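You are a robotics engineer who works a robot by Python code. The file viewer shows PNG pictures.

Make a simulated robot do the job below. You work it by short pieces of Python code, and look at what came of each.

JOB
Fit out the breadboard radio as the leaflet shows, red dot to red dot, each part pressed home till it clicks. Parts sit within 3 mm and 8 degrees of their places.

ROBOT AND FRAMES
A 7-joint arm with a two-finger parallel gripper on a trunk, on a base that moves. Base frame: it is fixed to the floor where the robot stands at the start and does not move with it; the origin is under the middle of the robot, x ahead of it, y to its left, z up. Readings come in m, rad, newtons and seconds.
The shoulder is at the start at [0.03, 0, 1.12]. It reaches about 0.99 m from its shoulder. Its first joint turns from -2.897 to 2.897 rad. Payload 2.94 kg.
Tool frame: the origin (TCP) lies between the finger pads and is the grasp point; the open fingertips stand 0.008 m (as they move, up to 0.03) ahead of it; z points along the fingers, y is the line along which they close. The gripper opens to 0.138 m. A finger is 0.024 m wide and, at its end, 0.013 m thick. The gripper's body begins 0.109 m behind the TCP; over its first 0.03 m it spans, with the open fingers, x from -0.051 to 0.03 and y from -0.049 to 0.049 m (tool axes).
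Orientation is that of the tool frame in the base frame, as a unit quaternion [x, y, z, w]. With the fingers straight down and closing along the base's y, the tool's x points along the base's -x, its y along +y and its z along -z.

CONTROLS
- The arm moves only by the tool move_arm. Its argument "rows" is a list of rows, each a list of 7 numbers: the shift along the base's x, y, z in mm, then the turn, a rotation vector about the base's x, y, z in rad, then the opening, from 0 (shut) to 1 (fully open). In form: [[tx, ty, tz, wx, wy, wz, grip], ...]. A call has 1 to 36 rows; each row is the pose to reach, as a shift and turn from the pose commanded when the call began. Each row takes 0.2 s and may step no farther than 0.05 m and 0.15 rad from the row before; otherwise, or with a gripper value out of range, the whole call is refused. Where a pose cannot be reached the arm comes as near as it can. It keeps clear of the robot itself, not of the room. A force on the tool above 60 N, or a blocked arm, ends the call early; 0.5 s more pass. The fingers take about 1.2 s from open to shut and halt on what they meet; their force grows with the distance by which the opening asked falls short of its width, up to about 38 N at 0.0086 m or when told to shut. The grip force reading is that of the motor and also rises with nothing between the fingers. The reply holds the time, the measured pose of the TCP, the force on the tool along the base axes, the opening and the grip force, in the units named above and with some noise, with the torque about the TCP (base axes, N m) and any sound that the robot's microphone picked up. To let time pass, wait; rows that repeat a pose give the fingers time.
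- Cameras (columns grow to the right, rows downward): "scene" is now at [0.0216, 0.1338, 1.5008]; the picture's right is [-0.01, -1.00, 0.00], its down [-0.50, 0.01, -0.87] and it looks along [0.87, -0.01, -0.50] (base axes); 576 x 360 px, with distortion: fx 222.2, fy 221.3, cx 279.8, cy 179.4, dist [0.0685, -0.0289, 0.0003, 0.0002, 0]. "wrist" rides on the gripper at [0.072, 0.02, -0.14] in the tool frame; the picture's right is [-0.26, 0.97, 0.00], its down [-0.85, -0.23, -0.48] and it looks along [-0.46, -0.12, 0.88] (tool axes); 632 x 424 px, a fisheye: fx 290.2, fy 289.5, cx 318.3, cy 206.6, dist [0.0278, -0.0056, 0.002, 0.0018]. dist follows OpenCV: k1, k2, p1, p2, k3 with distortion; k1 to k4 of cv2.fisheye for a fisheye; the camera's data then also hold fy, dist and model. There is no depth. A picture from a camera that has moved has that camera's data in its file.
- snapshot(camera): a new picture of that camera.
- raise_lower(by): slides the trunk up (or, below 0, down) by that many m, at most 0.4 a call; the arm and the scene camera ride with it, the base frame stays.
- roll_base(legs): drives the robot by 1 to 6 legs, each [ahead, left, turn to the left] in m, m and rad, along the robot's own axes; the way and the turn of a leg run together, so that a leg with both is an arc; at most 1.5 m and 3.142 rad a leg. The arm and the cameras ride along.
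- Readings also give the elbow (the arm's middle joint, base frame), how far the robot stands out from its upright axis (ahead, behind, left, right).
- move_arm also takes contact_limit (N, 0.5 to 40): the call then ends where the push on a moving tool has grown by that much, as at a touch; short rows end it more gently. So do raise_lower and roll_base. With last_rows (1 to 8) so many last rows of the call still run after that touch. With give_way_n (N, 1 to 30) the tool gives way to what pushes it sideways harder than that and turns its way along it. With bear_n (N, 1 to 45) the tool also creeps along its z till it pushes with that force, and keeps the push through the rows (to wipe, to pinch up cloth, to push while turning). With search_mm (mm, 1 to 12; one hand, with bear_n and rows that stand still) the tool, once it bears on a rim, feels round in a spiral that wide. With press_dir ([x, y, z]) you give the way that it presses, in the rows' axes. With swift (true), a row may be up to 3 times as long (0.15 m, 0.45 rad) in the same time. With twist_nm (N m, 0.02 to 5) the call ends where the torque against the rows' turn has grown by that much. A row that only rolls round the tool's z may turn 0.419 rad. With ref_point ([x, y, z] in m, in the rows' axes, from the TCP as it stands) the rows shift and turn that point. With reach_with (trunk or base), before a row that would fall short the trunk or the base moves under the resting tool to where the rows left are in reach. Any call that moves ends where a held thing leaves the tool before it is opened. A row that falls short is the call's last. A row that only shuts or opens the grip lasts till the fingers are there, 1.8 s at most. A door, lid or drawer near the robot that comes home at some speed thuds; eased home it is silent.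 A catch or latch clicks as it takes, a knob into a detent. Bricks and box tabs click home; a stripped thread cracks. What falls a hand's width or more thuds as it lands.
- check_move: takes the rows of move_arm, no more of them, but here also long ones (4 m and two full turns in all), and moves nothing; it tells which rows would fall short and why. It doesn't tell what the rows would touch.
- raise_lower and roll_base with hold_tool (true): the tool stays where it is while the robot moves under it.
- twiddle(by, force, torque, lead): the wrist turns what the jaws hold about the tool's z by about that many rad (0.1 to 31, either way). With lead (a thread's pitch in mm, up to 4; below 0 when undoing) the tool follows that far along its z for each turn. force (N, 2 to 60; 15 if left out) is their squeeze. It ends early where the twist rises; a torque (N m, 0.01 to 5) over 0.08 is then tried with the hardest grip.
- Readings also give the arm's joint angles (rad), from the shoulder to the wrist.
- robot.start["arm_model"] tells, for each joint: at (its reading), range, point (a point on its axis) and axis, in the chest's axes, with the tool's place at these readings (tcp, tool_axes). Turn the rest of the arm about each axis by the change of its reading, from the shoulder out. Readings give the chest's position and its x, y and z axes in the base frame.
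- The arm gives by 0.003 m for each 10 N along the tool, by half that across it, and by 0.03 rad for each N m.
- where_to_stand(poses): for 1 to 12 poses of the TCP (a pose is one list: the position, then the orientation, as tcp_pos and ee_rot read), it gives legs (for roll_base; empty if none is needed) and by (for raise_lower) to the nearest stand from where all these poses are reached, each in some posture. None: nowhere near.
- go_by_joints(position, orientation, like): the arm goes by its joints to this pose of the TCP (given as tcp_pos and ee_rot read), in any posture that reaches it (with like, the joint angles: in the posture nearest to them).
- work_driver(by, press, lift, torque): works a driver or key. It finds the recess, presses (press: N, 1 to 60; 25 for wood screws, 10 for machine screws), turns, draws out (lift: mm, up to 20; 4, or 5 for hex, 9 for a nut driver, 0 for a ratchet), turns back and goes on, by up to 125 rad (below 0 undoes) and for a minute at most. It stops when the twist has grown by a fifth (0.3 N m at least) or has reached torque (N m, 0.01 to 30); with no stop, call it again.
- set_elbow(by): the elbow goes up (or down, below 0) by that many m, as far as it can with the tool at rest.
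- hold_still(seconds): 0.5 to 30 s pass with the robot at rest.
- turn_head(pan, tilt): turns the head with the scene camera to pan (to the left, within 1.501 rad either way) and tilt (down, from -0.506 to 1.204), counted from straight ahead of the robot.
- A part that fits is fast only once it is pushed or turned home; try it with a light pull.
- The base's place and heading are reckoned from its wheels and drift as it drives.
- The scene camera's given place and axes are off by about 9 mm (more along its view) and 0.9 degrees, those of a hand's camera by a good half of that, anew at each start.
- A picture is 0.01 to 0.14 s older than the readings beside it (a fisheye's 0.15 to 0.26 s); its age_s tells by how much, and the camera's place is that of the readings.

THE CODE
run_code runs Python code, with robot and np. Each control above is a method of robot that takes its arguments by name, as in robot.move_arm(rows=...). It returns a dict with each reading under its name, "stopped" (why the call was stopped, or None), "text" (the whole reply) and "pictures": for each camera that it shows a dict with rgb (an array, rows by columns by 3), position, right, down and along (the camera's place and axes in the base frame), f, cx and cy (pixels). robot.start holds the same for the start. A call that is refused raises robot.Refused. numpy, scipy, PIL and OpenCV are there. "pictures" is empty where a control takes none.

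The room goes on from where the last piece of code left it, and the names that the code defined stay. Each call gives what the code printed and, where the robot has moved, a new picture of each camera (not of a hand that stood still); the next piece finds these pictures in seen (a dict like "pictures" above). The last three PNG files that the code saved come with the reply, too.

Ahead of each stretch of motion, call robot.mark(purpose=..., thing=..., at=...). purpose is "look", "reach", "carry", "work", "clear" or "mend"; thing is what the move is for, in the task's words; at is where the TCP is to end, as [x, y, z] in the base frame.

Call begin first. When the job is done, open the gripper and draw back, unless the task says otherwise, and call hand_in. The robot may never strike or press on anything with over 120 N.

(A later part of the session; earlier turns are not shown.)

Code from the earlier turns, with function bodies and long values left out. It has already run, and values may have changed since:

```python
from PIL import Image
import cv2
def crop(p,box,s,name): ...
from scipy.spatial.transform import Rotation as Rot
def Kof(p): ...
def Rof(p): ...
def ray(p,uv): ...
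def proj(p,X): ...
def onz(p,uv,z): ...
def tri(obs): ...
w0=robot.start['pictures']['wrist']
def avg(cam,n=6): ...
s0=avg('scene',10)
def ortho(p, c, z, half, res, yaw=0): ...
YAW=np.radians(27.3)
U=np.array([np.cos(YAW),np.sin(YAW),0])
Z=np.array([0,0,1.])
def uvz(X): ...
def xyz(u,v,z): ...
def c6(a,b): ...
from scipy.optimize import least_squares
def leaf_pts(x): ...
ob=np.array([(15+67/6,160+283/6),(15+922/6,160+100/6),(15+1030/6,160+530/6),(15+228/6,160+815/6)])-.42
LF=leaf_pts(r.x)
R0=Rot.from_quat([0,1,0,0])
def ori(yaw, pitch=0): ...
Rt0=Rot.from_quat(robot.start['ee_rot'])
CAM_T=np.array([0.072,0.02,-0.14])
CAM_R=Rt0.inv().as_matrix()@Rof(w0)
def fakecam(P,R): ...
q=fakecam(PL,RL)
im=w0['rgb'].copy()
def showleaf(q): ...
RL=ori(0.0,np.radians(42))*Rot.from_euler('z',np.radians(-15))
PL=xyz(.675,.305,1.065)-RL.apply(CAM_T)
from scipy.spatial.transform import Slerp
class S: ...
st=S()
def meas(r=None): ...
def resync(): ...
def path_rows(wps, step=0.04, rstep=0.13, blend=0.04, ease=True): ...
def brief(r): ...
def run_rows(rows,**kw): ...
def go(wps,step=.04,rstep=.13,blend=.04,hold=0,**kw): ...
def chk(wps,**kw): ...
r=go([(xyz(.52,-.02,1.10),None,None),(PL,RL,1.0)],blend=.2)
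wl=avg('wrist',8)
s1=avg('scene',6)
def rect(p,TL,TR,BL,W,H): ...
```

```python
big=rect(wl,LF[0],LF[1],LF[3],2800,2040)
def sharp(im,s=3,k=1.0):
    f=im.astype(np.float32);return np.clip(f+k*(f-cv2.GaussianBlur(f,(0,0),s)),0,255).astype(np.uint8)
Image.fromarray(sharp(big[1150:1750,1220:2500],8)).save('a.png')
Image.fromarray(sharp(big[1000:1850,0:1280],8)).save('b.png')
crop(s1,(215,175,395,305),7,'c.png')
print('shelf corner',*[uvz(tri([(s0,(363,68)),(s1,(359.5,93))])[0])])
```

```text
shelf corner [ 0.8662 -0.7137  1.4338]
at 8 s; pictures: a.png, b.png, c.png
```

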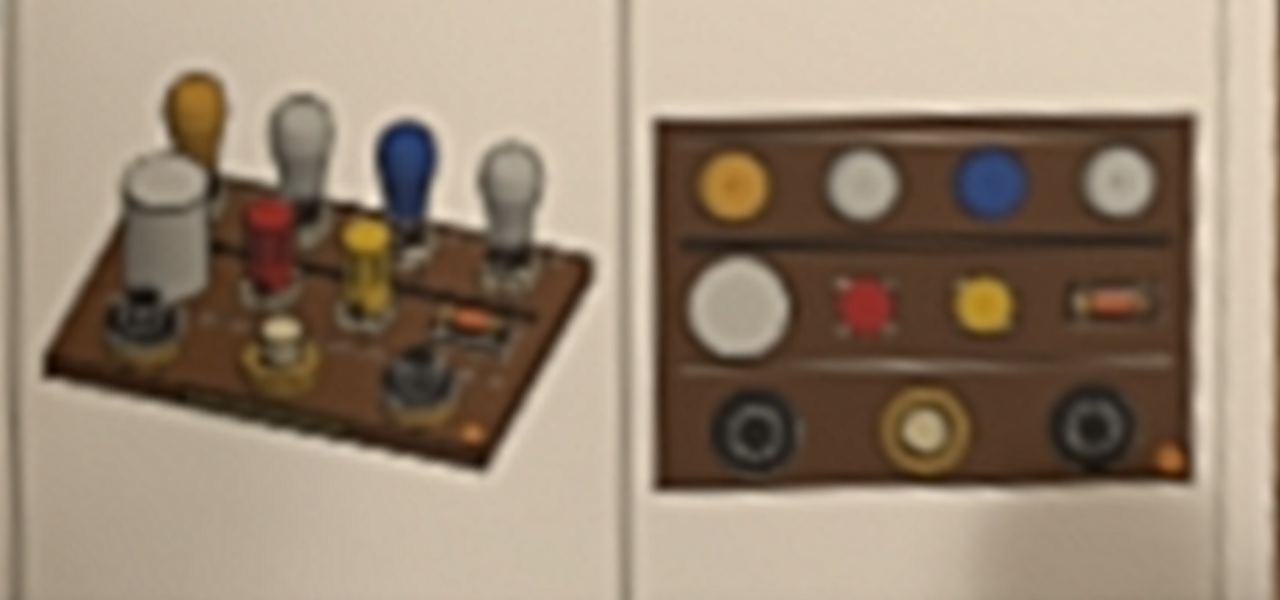

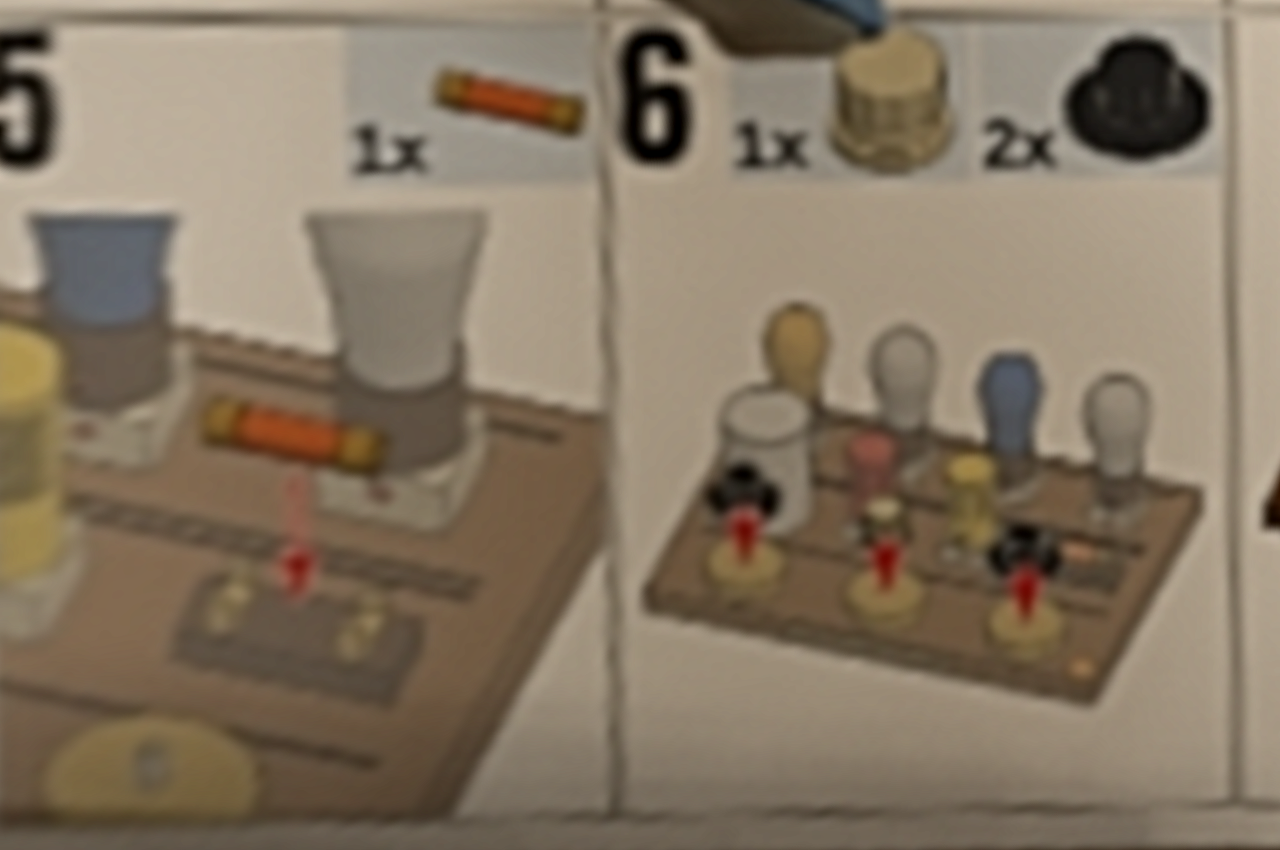

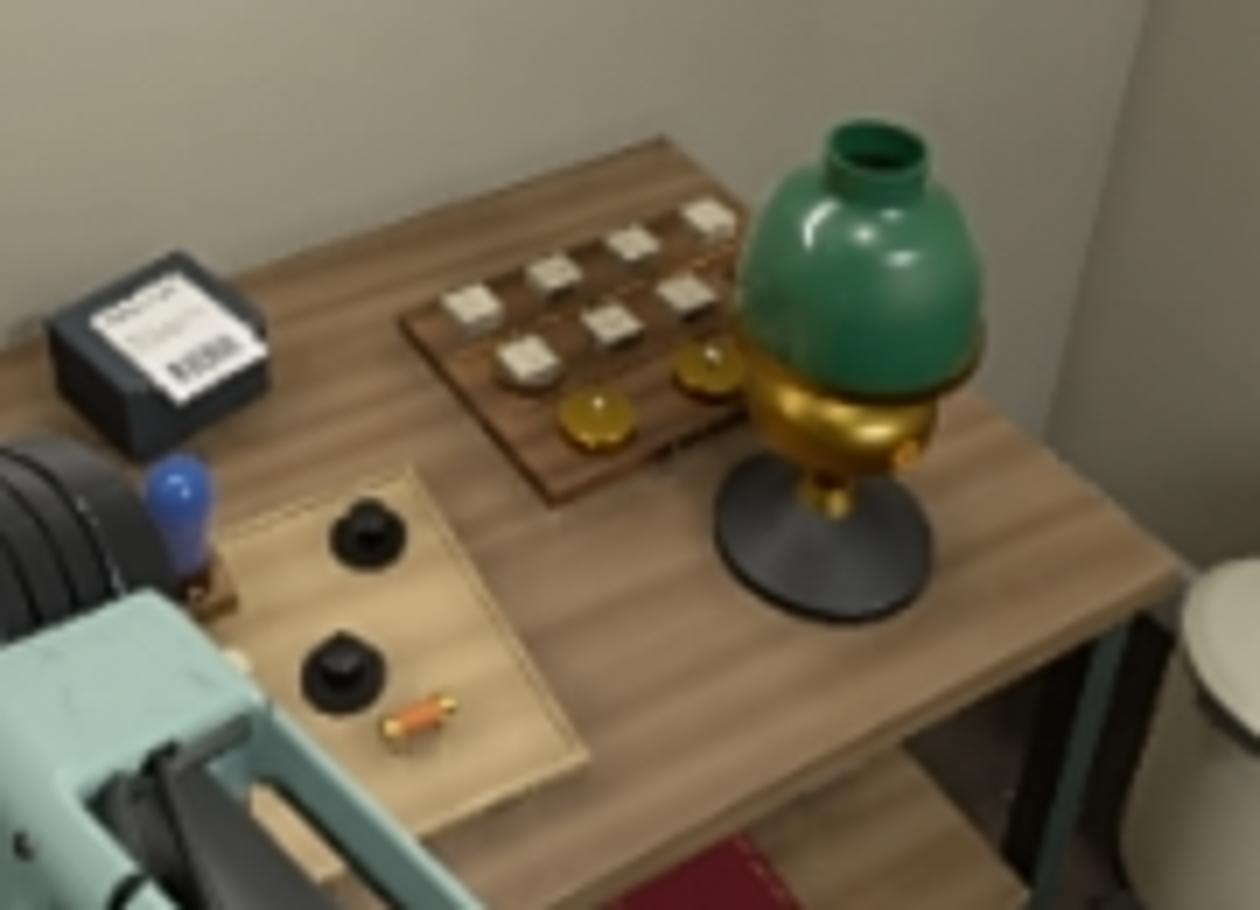

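```python
for uv in [(232,190),(95,60),(15,68),(320,322),(215,250),(347,180),(548,17)]: print(uv,uvz(onz(w0,uv,0.0)))
for uv in [(352,185),(450,105),(552,20)]: print(uv,uvz(onz(w0,uv,0.14)))
print(robot.snapshot(camera='scene')['text'])
print(st.last['text'])
X,e=tri([(s0,c6(1042,83)),(s1,(215+877.5/7-.5,175+146.5/7-.5))]);print('lamp top',uvz(X),e)
X,e=tri([(s0,c6(1312,480)),(s1,(215+1185.5/7-.5,175+565.5/7-.5))]);print('corner',uvz(X),e)
X,e=tri([(s0,c6(884,189)),(s1,(215+708.5/7-.5,175+213.5/7-.5))]);print('s4',uvz(X),e)
```

```text
(232, 190) [ 0.235  -1.0294  0.    ]
(95, 60) [-0.67   -1.0356  0.    ]
(15, 68) [-1.1857 -1.4391  0.    ]
(320, 322) [ 1.1563 -1.3341  0.    ]
(215, 250) [ 0.3873 -1.3645  0.    ]
(347, 180) [ 0.5448 -0.6226  0.    ]
(548, 17) [0.5378 0.5972 0.    ]
(352, 185) [ 0.5194 -0.5926  0.14  ]
(450, 105) [ 0.5143 -0.1153  0.14  ]
(552, 20) [0.5048 0.4901 0.14  ]
taken
time_s: 7.6
tcp_pos: [0.5928, 0.647, 1.0136]
ee_rot: [-0.336, 0.872, 0.035, 0.355]
contact_force: [-0.4, 0.0, 0.6]
torque: [0.02, 0.01, -0.03]
gripper_width: 0.1379
gripper_force: 0.2
joint angles: [-0.805, 1.278, 0.475, 0.674, -1.105, 0.742, 0.73]
elbow: [0.2673, 0.2638, 1.295]
joints allow a turn about the tool's z of: [2.443, -3.665]
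trunk travel left (down, up): [-0.44, 0.013]
robot x, y, heading: [0.0013, 0.0019, -0.002]
stands out: [0.654, 0.283, 0.719, 0.283]
chest position: [0.0008, -0.0002, 1.2187]
chest axes: [[1.0, 0.0, 0.0001], [0.0, 1.0, 0.0002], [-0.0001, -0.0002, 1.0]]
head pan, tilt: [-0.012, 0.52]
lamp top [ 0.6214 -0.4486  1.1036] [array([0.1, 0. ]), array([-0.1, -0. ])]
corner [ 0.5126 -0.6753  0.7575] [array([0.3, 0.1]), array([-0.3, -0.1])]
s4 [ 0.9382 -0.5907  0.8009] [array([0.1, 0. ]), array([-0.1, -0. ])]
at 8 s; pictures: none, as the robot has not moved
```

```python
D=xyz(.175,-.31,0)[:2]
th=YAW+0.002
# leg (a,l,th) as a constant twist
Vm=np.array([[np.sin(th),-(1-np.cos(th))],[1-np.cos(th),np.sin(th)]])/th
a,l=np.linalg.solve(Vm,D);print(D,a,l)
endP=Rot.from_euler('z',th).apply(st.P)+np.r_[D,0]
robot.mark(purpose='reach',thing='parts on the tray',at=list(map(float,endP)))
r=robot.roll_base(legs=[[float(a),float(l),float(th)]]); st.last=r; resync(); brief(r); print(r['text'])
s2=avg('scene',6); crop(s2,(0,0,576,360),2.5,'c.png')
```

```text
[ 0.2977 -0.1952] 0.24528723162265048 -0.26268761945022756
t 10.7 stop None | uvz [0.772  0.3338 1.0149] err mm [0. 0. 0.] rot err [0. 0. 0.] | F [0.0, 0.1, -0.7] T [0.06, 0.03, -0.01] w 0.1379 gf 0.0
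   q [-0.803, 1.278, 0.473, 0.675, -1.107, 0.738, 0.733] elbow [ 0.4397 -0.0468  1.2966] chest [ 0.1734 -0.3085  1.2201]
time_s: 10.7
tcp_pos: [0.5329, 0.6507, 1.0149]
ee_rot: [-0.53, 0.769, 0.119, 0.338]
contact_force: [0.0, 0.1, -0.7]
torque: [0.06, 0.03, -0.01]
gripper_width: 0.1379
gripper_force: 0.0
joint angles: [-0.803, 1.278, 0.473, 0.675, -1.107, 0.738, 0.733]
elbow: [0.4122, 0.1601, 1.2966]
trunk travel left (down, up): [-0.44, 0.014]
robot x, y, heading: [0.2919, -0.1929, 0.469]
stands out: [0.654, 0.283, 0.719, 0.283]
chest position: [0.2956, -0.1946, 1.2201]
chest axes: [[0.8928, 0.4504, -0.0001], [-0.4504, 0.8928, 0.0001], [0.0001, -0.0001, 1.0]]
head pan, tilt: [-0.012, 0.52]
at 11 s; pictures: scene, wrist, c.png
```

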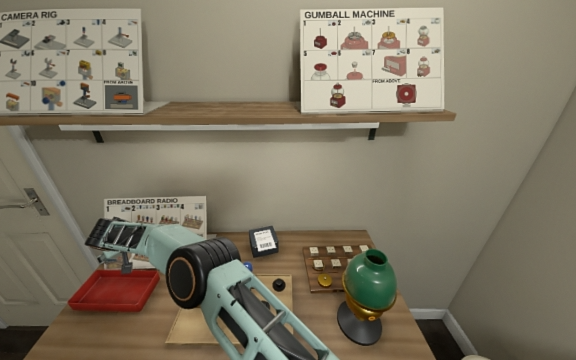

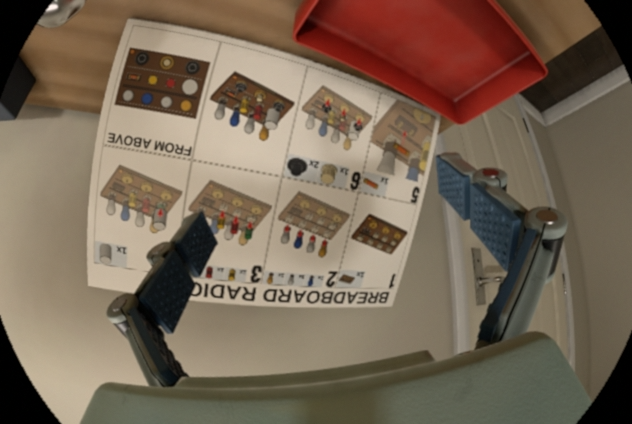

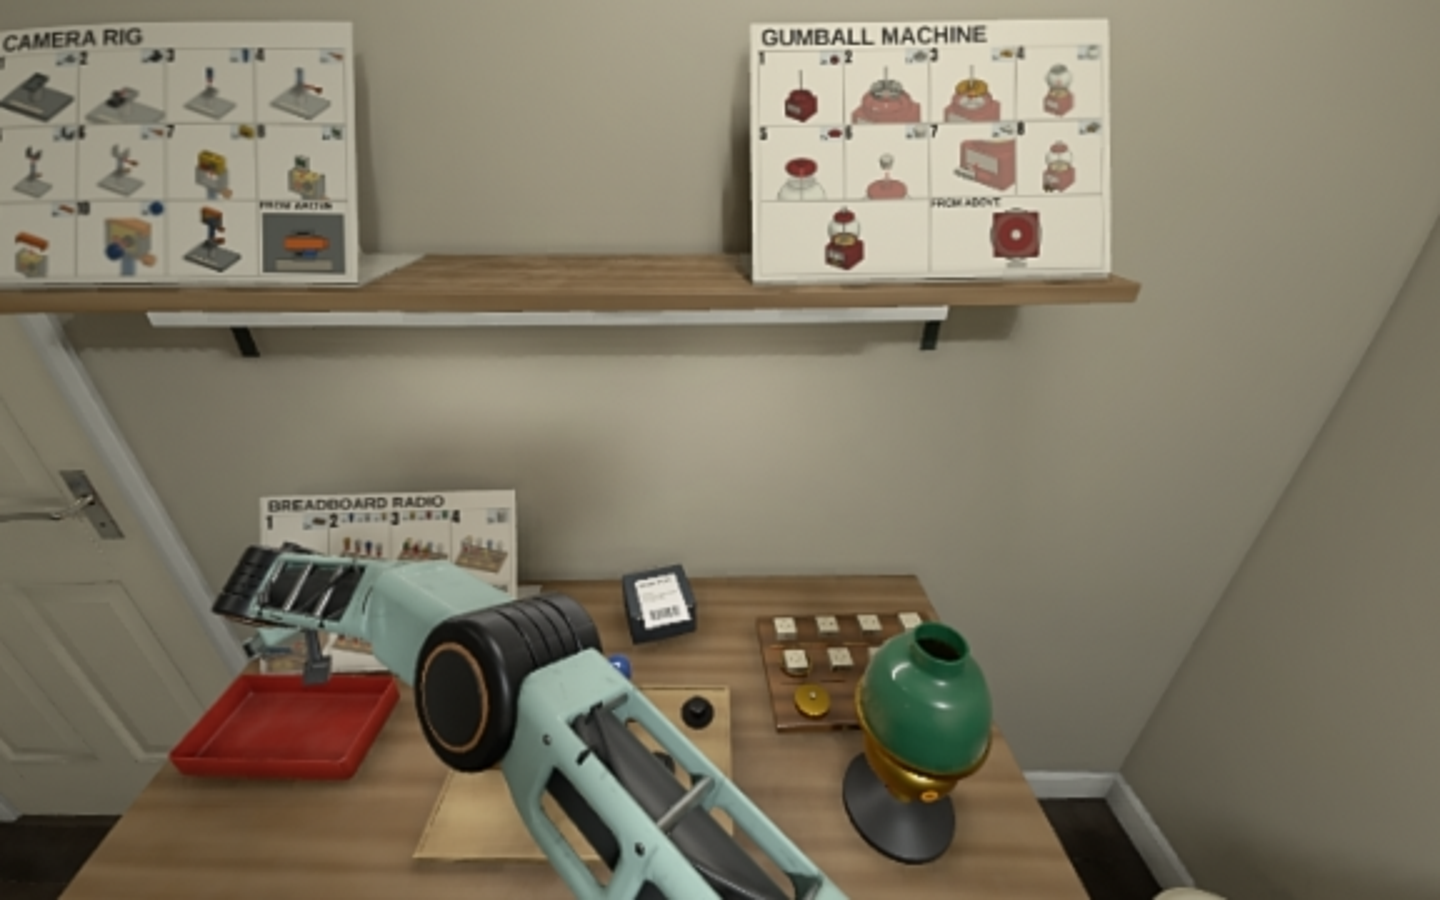

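```python
def c25(a,b): return ((a+.5)/2.5-.5,(b+.5)/2.5-.5)
for n,a,b in [('s1',(676,260),(785,625)),('s2',(748,234),(827,623)),('s3',(818,210),(869,622)),('s4',(884,189),(911,620)),('c1',(723,300),(795,657)),('k1',(787,350),(812,698)),('lamptop',(1042,83),(940,641)),('lampbase',(990,445),(899,805)),('bk1',(581,432),(697,706)),('tBR',(845,130),(917,575))]:
    X,e=tri([(s0,c6(*a)),(s2,c25(*b))]);print(n,uvz(X),e)
crop(s2,(290,235,400,310),11,'a.png')
crop(s0,(180,215,290,290),11,'b.png')
```

```text
s1 [ 0.9106 -0.3442  0.8198] [array([-0.4, -0.4]), array([0.3, 0.6])]
s2 [ 0.9165 -0.4212  0.8182] [array([-0.3, -0.3]), array([0.3, 0.5])]
s3 [ 0.9175 -0.4971  0.8194] [array([-0.3, -0.2]), array([0.2, 0.4])]
s4 [ 0.9259 -0.5773  0.814 ] [array([-0.4, -0.3]), array([0.4, 0.5])]
c1 [ 0.8383 -0.3492  0.8233] [array([-0.4, -0.3]), array([0.3, 0.6])]
k1 [ 0.7627 -0.3631  0.8207] [array([-0.5, -0.4]), array([0.4, 0.7])]
lamptop [ 0.6277 -0.4514  1.1016] [array([-0.5, -0.4]), array([0.6, 0.8])]
lampbase [ 0.6198 -0.4517  0.7997] [array([0., 0.]), array([-0., -0.])]
bk1 [ 0.7544 -0.1819  0.8194] [array([-0.2, -0.2]), array([0.1, 0.3])]
tBR [ 1.0982 -0.6585  0.7663] [array([-0., -0.]), array([0., 0.])]
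at 11 s; pictures: a.png, b.png
```

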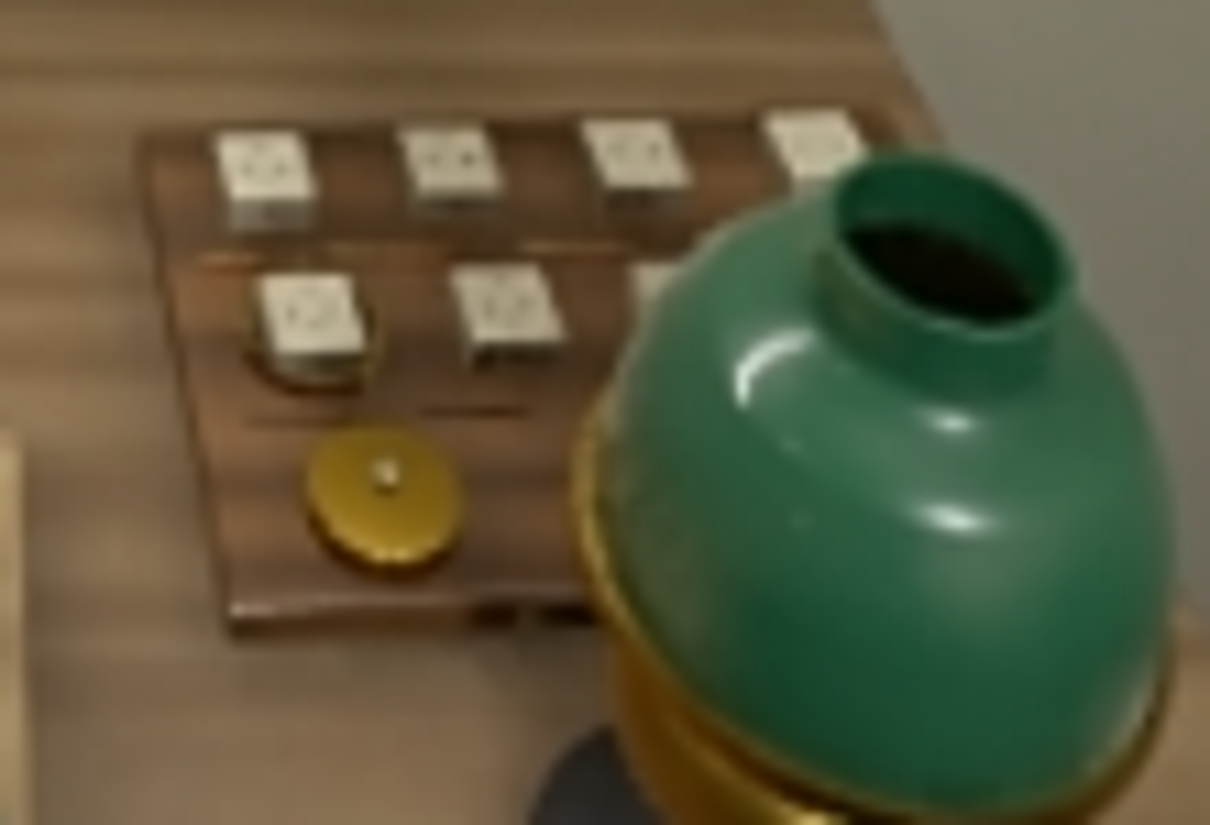

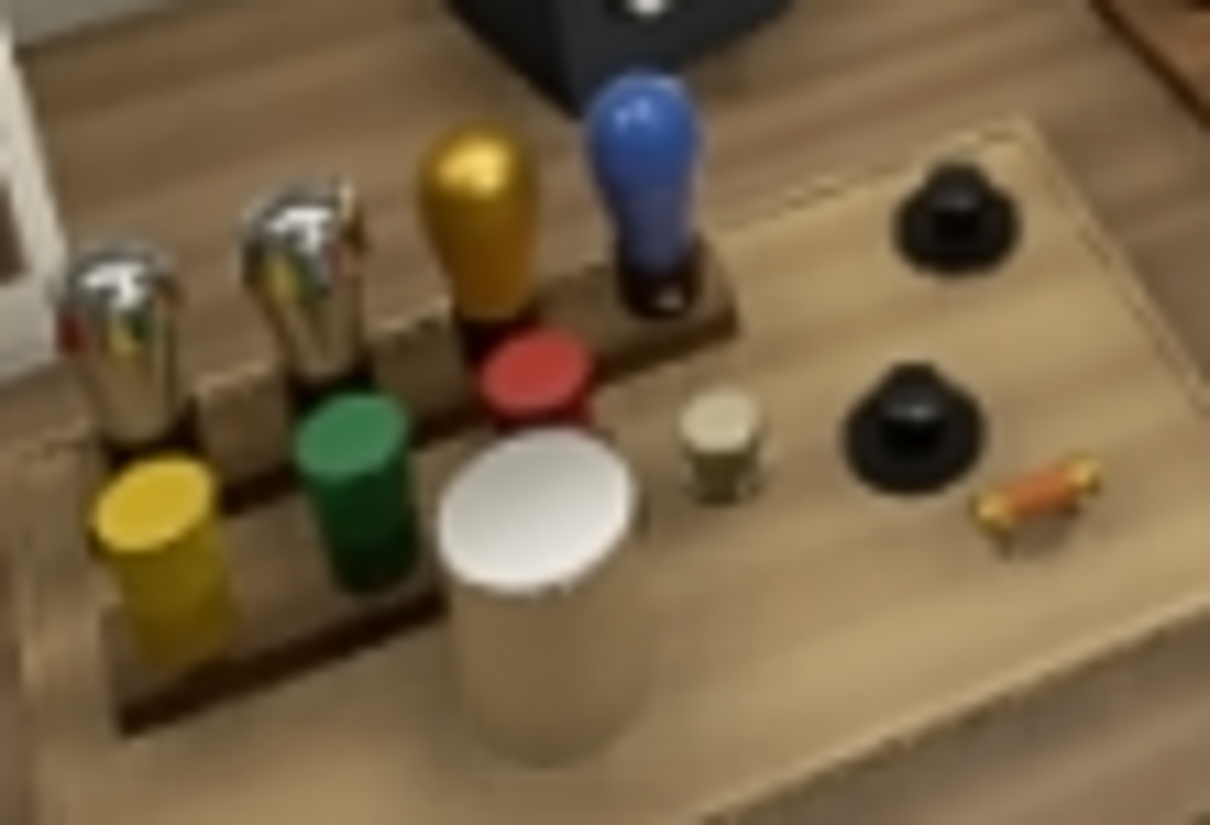

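```python
VIEWS={}
def view(name,n=8):
    ps=[robot.snapshot(camera='wrist') for i in range(n)]
    qs=[r['pictures']['wrist'] for r in ps]
    p=dict(qs[-1]); p['rgbf']=np.mean([q['rgb'].astype(np.float32) for q in qs],0); p['rgb']=np.clip(p['rgbf']+.5,0,255).astype(np.uint8)
    for k in ['position','right','down','along']: p[k]=np.mean([q[k] for q in qs],0)
    p['spread']=np.std([q['position'] for q in qs],0)
    p['cmd']=(st.P.copy(),st.R); p['meas']=meas(); p['w']=st.last['gripper_width']; p['q']=st.last['joint angles']
    VIEWS[name]=p; return p
view('leaf2')
P=xyz(.69,.08,.99)
robot.mark(purpose='reach',thing='blue valve',at=list(map(float,P)))
r=go([(P,ori(0),.8)])
p=view('t1');print(p['spread']); print(robot.snapshot(camera='wrist').keys())
crop(p,(0,0,632,424),2.3,'a.png')
s3=avg('scene',6)
```

```text
t 12.9 stop None | uvz [0.6905 0.0788 0.9889] err mm [ 0.5 -1.2 -1.1] rot err [ 0.001 -0.004 -0.   ] | F [-0.2, 0.0, -0.5] T [-0.01, 0.05, 0.01] w 0.1116 gf 0.0
   q [-0.347, 1.0, 0.627, 1.206, -0.586, 1.11, 0.997] elbow [ 0.4968 -0.1838  1.3941] chest [ 0.1735 -0.3086  1.2206]
   >> joints allow a turn about the tool's z of: [2.793, -4.189]
[0. 0. 0.]
dict_keys(['stopped', 'text', 'taken', 'pictures'])
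at 13 s; pictures: scene, wrist, a.png
```

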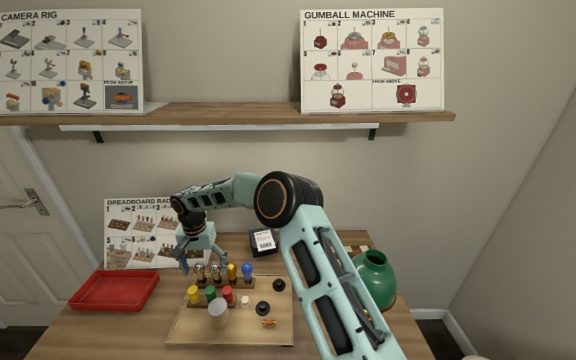

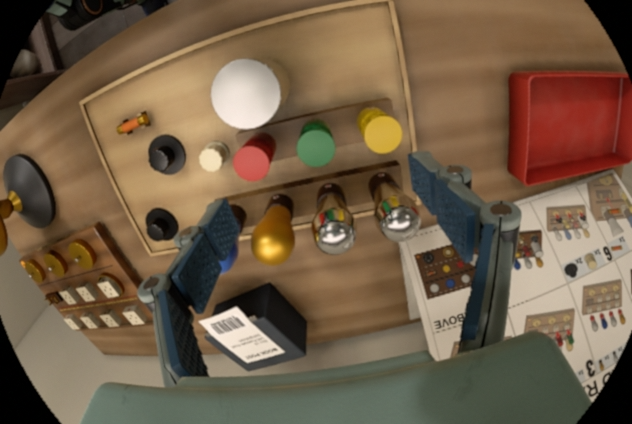

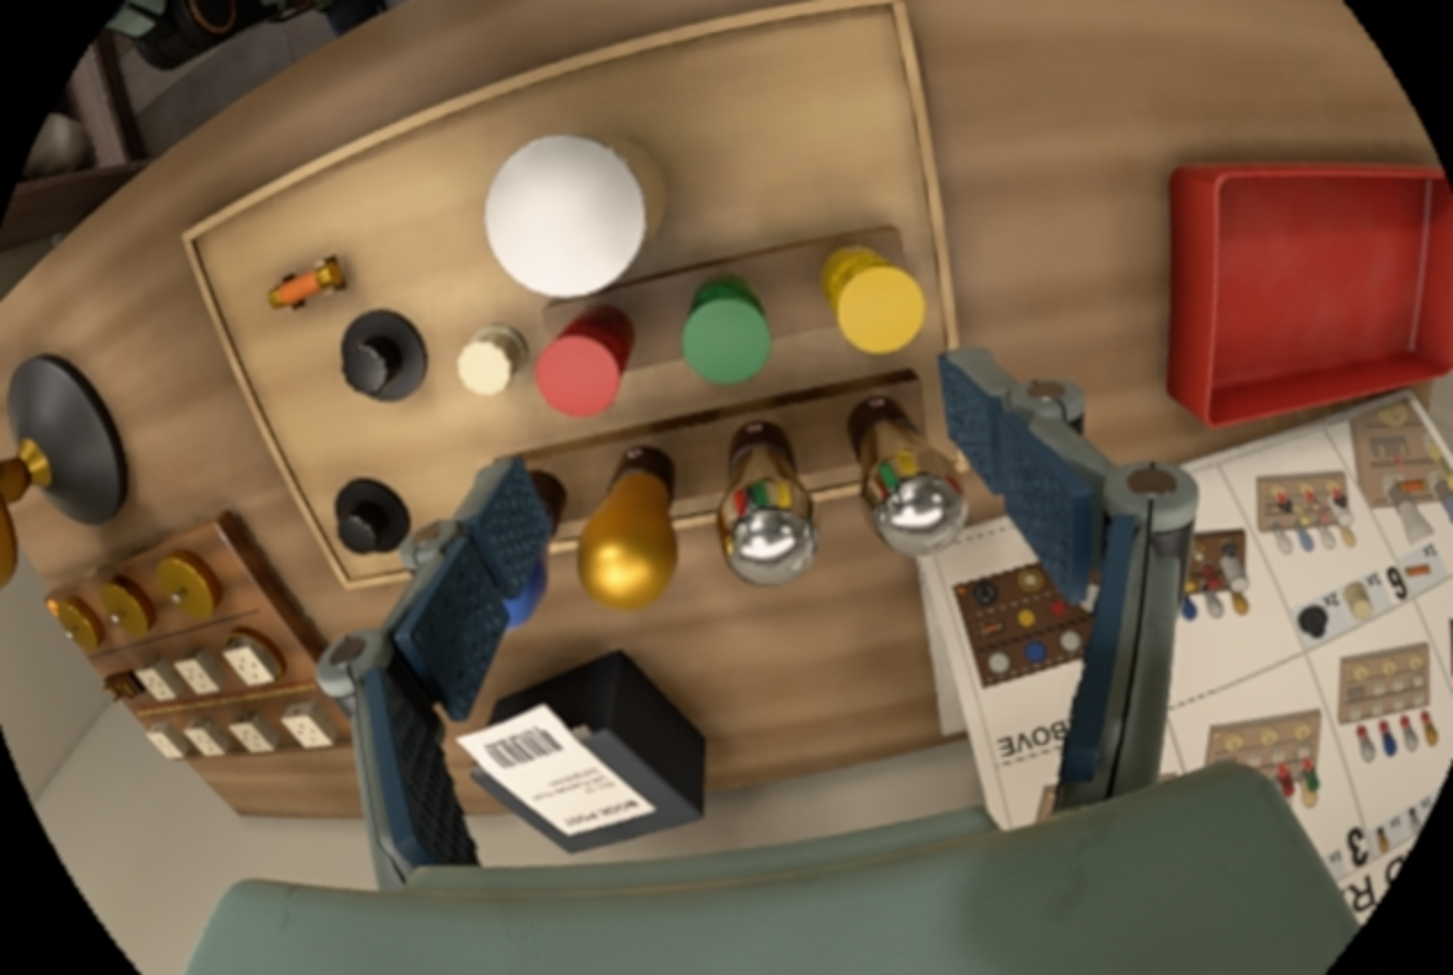

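```python
def zoom(p,X,half,N=600,up=None,gain=1.0,gamma=1.0,ret=False):
    # virtual pinhole view toward X; half = half width in m at X
    hx,hy=half if hasattr(half,'__len__') else (half,half)
    X=np.array(X,float);d=X-p['position'];D=np.linalg.norm(d);d/=D
    up=U+Z if up is None else up
    r=np.cross(d,up);r/=np.linalg.norm(r);dn=np.cross(d,r)
    W=N;H=int(N*hy/hx)
    a,b=np.meshgrid((np.arange(W)-W/2)*2*hx/W,(np.arange(H)-H/2)*2*hx/W)
    uv=proj(p,X+a.reshape(-1,1)*r+b.reshape(-1,1)*dn).astype(np.float32)
    src=p.get('rgbf',p['rgb'].astype(np.float32))
    im=cv2.remap(src,uv[:,0].reshape(H,W),uv[:,1].reshape(H,W),cv2.INTER_LANCZOS4)
    im=np.clip(255*np.clip(im*gain/255,0,1)**gamma,0,255).astype(np.uint8)
    if ret:
        return dict(rgb=im,position=p['position'],right=r,down=dn,along=d,f=D*W/(2*hx),fy=D*W/(2*hx),cx=W/2,cy=H/2,dist=np.zeros(5),model='radial',src=p)
    return im
def sv(im,n): Image.fromarray(im['rgb'] if isinstance(im,dict) else im).save(n)
p=VIEWS['t1']
def c23(a,b): return ((a+.5)/2.3-.5,(b+.5)/2.3-.5)
def c11(a,b): return (180+(a+.5)/11-.5,215+(b+.5)/11-.5)
for n,a,b in [('y',(155,504),(881,308)),('g',(352,436),(726,339)),('r',(537,373),(579,375)),('can',(538,509),(565,216)),('ck',(722,420),(485,367))]:
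    X,e=tri([(s0,c11(*a)),(p,c23(*b))]);print(n,uvz(X),e)
for n,a,b in [('s1',(785,625),(304,728)),('s4',(911,620),(162,744)),('c1',(795,657),(248,664))]:
    X,e=tri([(s2,c25(*a)),(p,c23(*b))]);print(n,uvz(X),e)
sv(zoom(p,xyz(.75,.04,.84),(.13,.085),1400,gamma=.7),'a.png')
sv(zoom(p,xyz(.84,-.44,.82),(.15,.1),1400,up=Z),'b.png')
crop(s3,(180,250,300,340),11,'c.png')
```

```text
y [0.6941 0.1284 0.8743] [array([-3. ,  0.3]), array([-10.2,  -0.2])]
g [0.697  0.0665 0.8642] [array([-2. ,  0.9]), array([-7.3,  2.2])]
r [0.6978 0.0022 0.8585] [array([-1. ,  0.9]), array([-3.8,  2.6])]
can [0.6294 0.0222 0.8738] [array([-1.7,  1.2]), array([-6.5,  3.3])]
ck [ 0.6918 -0.0597  0.8106] [array([-0.5,  0.6]), array([-1.8,  1.5])]
s1 [ 0.9048 -0.3403  0.8351] [array([-0.1, -0.9]), array([-0.3, -1.9])]
s4 [ 0.9084 -0.5632  0.8434] [array([-0.2, -1.2]), array([-0.3, -2.1])]
c1 [ 0.8338 -0.3461  0.8355] [array([-0. , -0.6]), array([-0.1, -1.2])]
at 13 s; pictures: a.png, b.png, c.png
```

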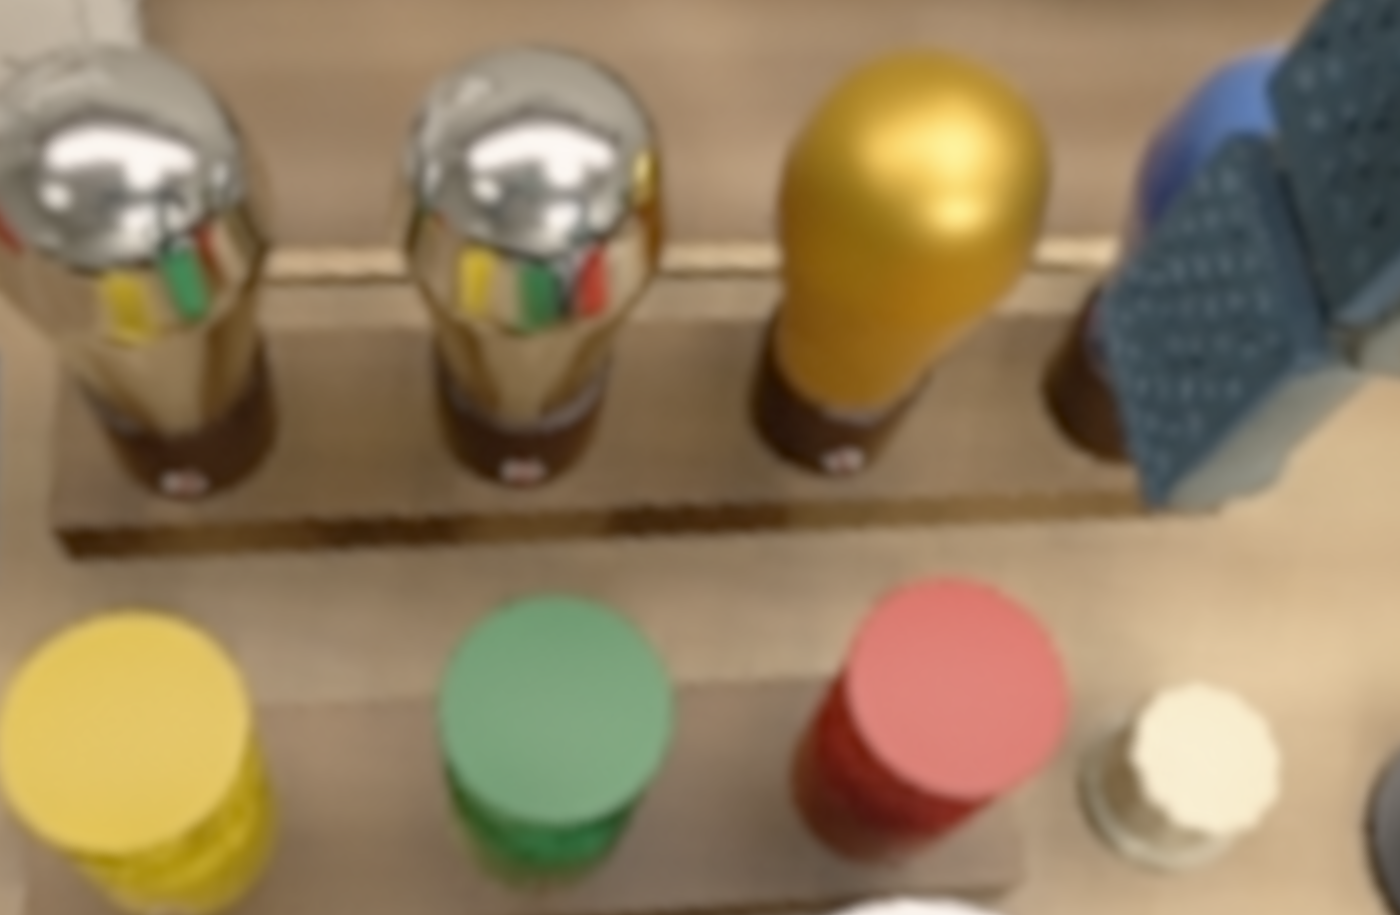

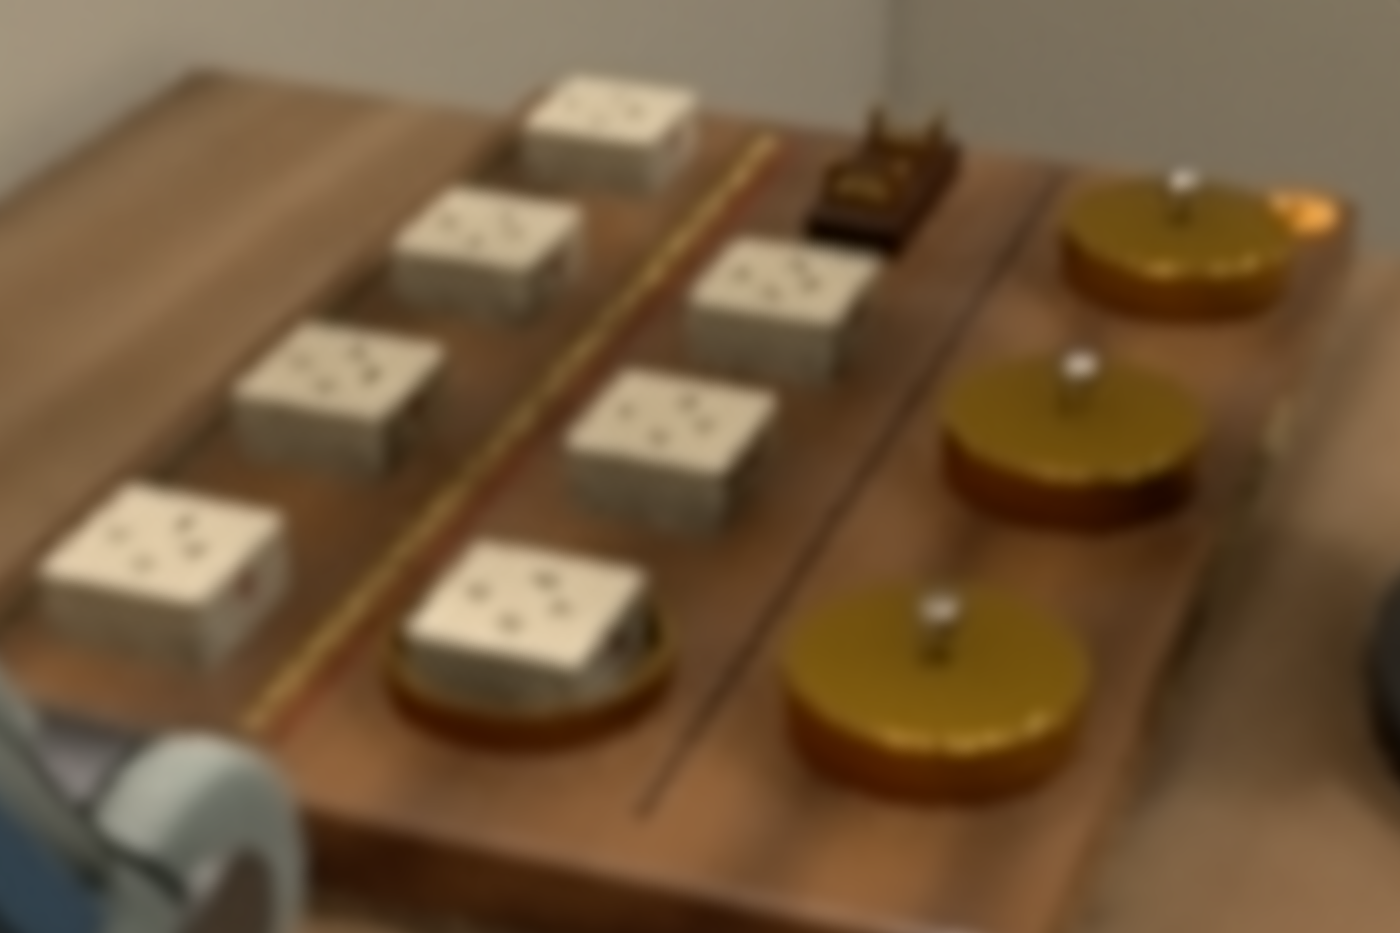

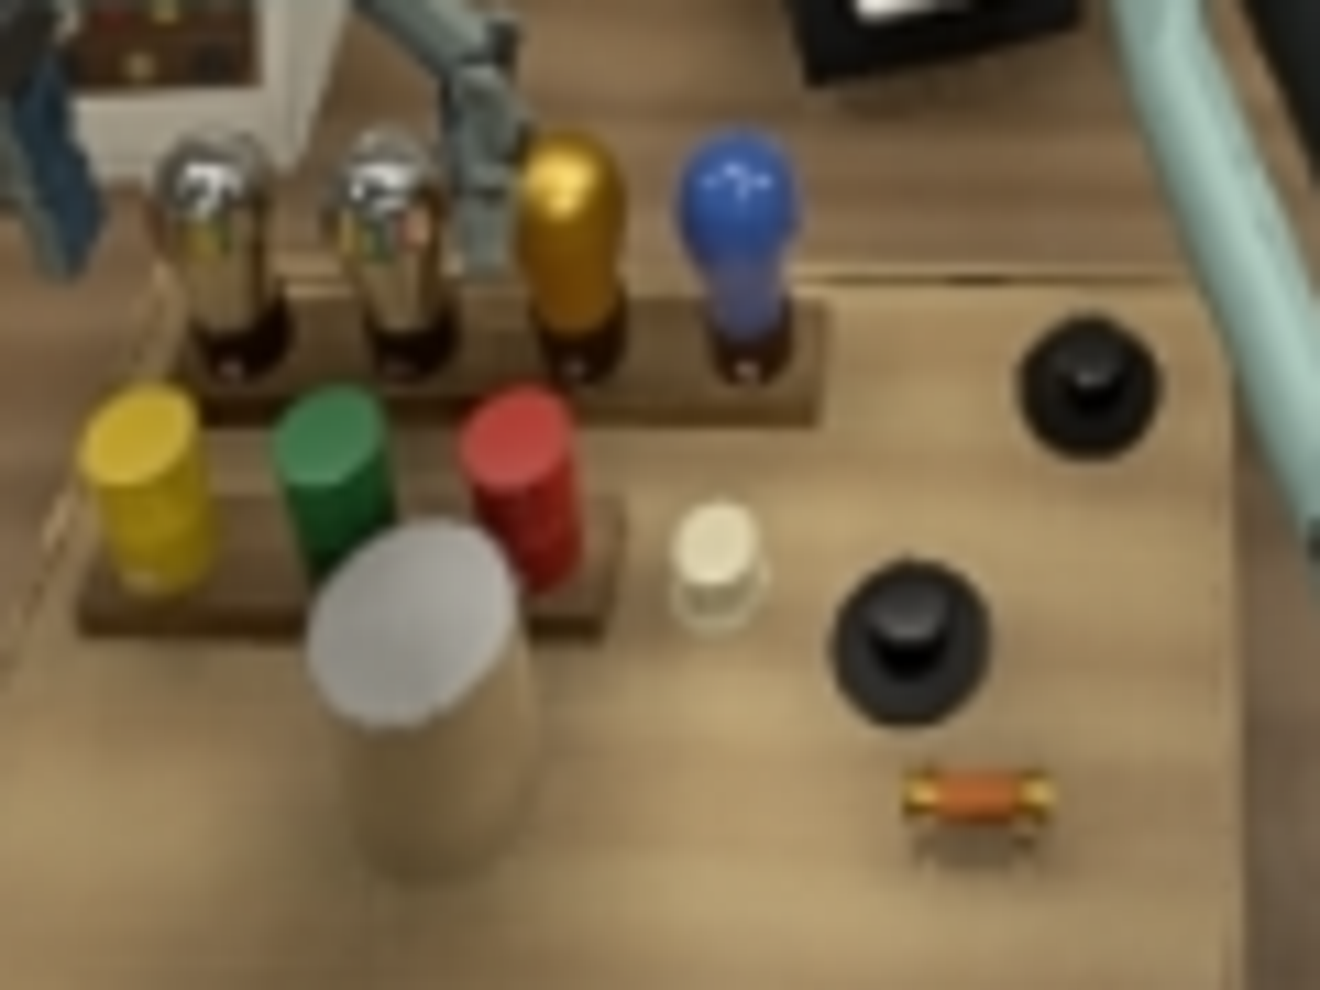

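```python
from PIL import ImageDraw
def gridcrop(p,cx,cy,h=30,s=11,gamma=.7):
    x0,y0=int(cx-h),int(cy-h)
    src=p.get('rgbf',p['rgb'].astype(np.float32))
    a,b=np.meshgrid(x0+np.arange(2*h*s)/s,y0+np.arange(2*h*s)/s)
    im=cv2.remap(src,a.astype(np.float32),b.astype(np.float32),cv2.INTER_LANCZOS4)
    im=Image.fromarray((255*np.clip(im/255,0,1)**gamma).astype(np.uint8));d=ImageDraw.Draw(im)
    for x in range(x0,x0+2*h):
        if x%10==0: d.text(((x-x0)*s+2,0),str(x),fill=(255,255,0))
        for y in range(y0,y0+2*h):
            if x==x0 and y%10==0: d.text((0,(y-y0)*s),str(y),fill=(255,255,0))
            if x%10==0 and y%10==0: d.ellipse(((x-x0)*s-1,(y-y0)*s-1,(x-x0)*s+1,(y-y0)*s+1),fill=(255,255,0))
    return np.array(im)
l2=VIEWS['leaf2'];t1=VIEWS['t1']
sv(np.hstack([gridcrop(l2,195,245,40,9),gridcrop(l2,460,185,40,9)]),'a.png')
sv(np.hstack([gridcrop(t1,220,230,40,9),gridcrop(t1,430,185,40,9)]),'b.png')
for uv in [(0,130),(60,72),(130,25),(175,2)]: print(uvz(onz(t1,uv,.80)))
for p in (l2,t1):
    P,R=p['meas'];print(R.inv().apply(p['position']-P),(R.inv().as_matrix()@Rof(p)).T.ravel())
```

```text
[ 0.4944 -0.4559  0.8   ]
[ 0.4912 -0.242   0.8   ]
[ 0.494  -0.1024  0.8   ]
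[ 0.4962 -0.0366  0.8   ]
[ 0.0715  0.0184 -0.1389] [-0.2634  0.9647  0.0008 -0.8485 -0.2313 -0.476  -0.459  -0.1261  0.8794]
[ 0.0702  0.0188 -0.1419] [-0.2623  0.965   0.0004 -0.8493 -0.2307 -0.4748 -0.4581 -0.1249  0.8801]
at 13 s; pictures: a.png, b.png
```

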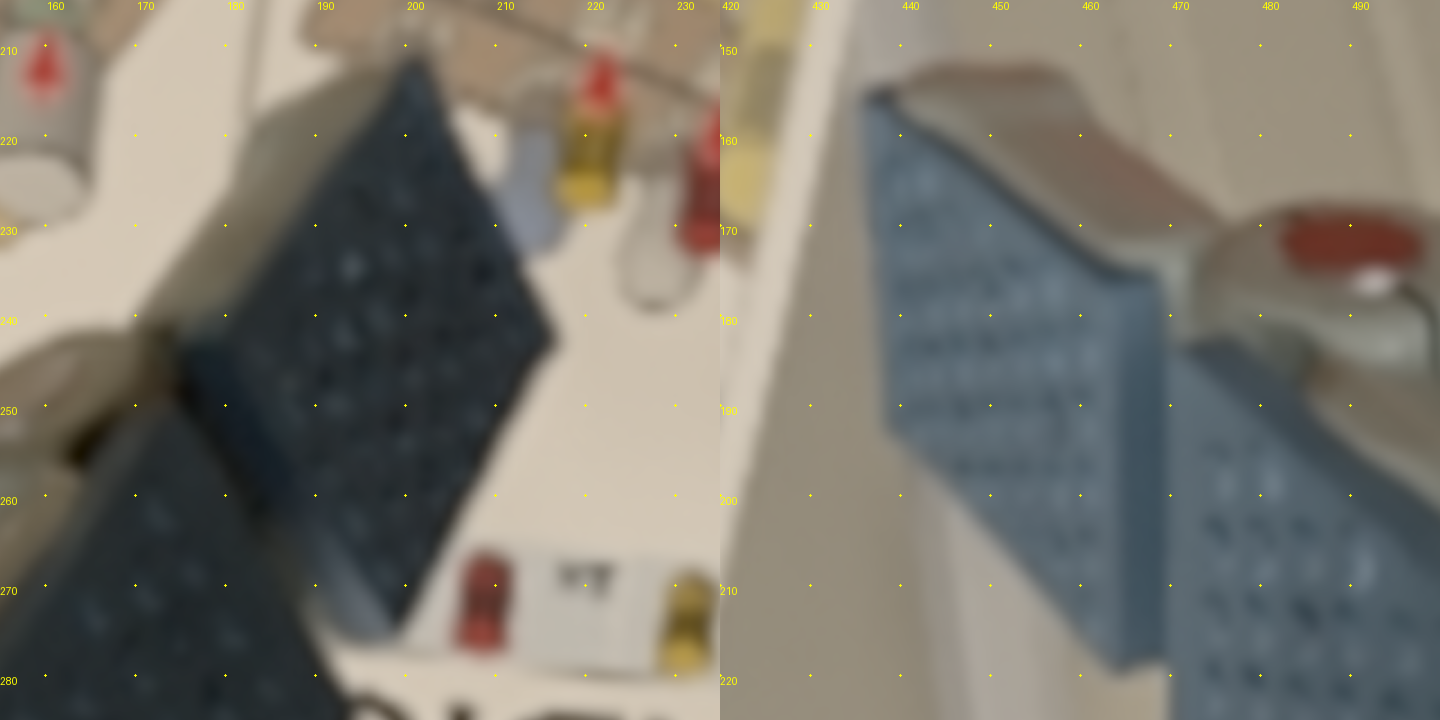

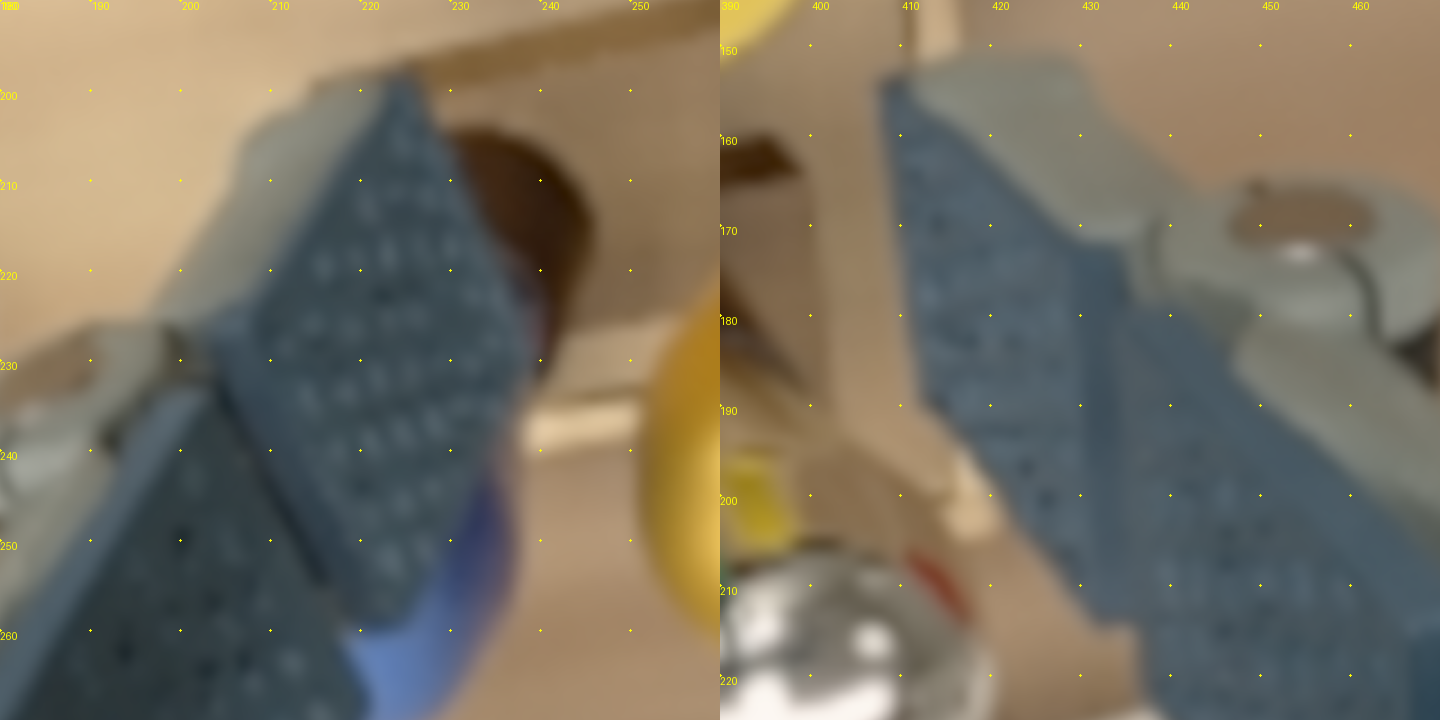

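```python
print(seen['wrist']['position'],t1['position'],st.last['pictures']['wrist']['position'] if st.last['pictures'] else None)
print('cam in cmd frame',st.R.inv().apply(t1['position']-st.P))
r=robot.check_move(rows=[[0,0,0,0,0,0,.8]]);print({k:v for k,v in r.items() if k!='pictures'})
print(robot.snapshot(camera='wrist')['pictures']['wrist']['position'])
# nominal rotation: yaw of the mount and pitch
Ms=[Rot.from_matrix(p['meas'][1].inv().as_matrix()@Rof(p)) for p in (l2,t1)]+[Rot.from_matrix(CAM_R)]
CAM_R0=Rot.concatenate(Ms).mean().as_matrix();print(CAM_R0.T)
def toolcam(t,rv):
    q=dict(w0);M=CAM_R0@Rot.from_rotvec(rv).as_matrix();q['position']=np.array(t);q['right'],q['down'],q['along']=M.T;return q
# fingertip corners: (width, side, xsign, tip(1)/root(0), uv)
FO=[(.1379,-1,1,1,(201.8,210.5)),(.1379,-1,-1,1,(217.3,243)),(.1379,-1,1,0,(180,242)),(.1379,-1,-1,0,(199,275.5)),
(.1379,1,1,1,(435.5,155)),(.1379,1,-1,1,(438.3,192.7)),(.1379,1,1,0,(463,176)),(.1379,1,-1,0,(463.8,220.3)),
(.1116,-1,1,1,(225.8,197.5)),(.1116,-1,-1,1,(240,229.5)),(.1116,-1,1,0,(207.5,225.5)),(.1116,-1,-1,0,(224.5,259.7)),
(.1116,1,1,1,(407.3,153.8)),(.1116,1,-1,1,(412,189.7)),(.1116,1,1,0,(429.5,172.5)),(.1116,1,-1,0,(432,215))]
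def fres(x):
    q=toolcam(x[:3],x[3:6]);zt={.1379:x[6],.1116:x[7]}
    e=[proj(q,[xs*x[9],sd*(w/2+x[10]),zt[w]-(1-tip)*x[8]])-uv for w,sd,xs,tip,uv in FO]
    return np.r_[np.ravel(e)/.5,(x[:3]-CAM_T)/.005,x[3:6]/.008,(x[6]-.008)/.0005,(x[9]-.012)/.001,x[10]/.0005]
r=least_squares(fres,np.r_[CAM_T,0,0,0,.008,.018,.03,.012,0],x_scale=.001);print(r.x,np.sqrt(np.diag(np.linalg.inv(r.jac.T@r.jac))),np.std(r.fun[:32])*.5)
```

```text
[0.5059 0.3711 1.1305] [0.5059 0.3711 1.1305] None
cam in cmd frame [ 0.0702  0.0177 -0.1405]
{'stopped': None, 'text': 'every row is in reach', 'every row is in reach': ''}
[0.5059 0.3711 1.1305]
[[-0.2621  0.965   0.0002]
 [-0.8488 -0.2305 -0.4758]
 [-0.4591 -0.1249  0.8796]]
[ 0.0682  0.0167 -0.1391  0.0312  0.0096 -0.0102  0.008   0.0191  0.0339  0.0117  0.0007] [0.0007 0.0008 0.0012 0.0043 0.0043 0.0012 0.0005 0.0006 0.0004 0.0001 0.0004] 0.6377714624873692
at 13 s; pictures: scene, wrist
```

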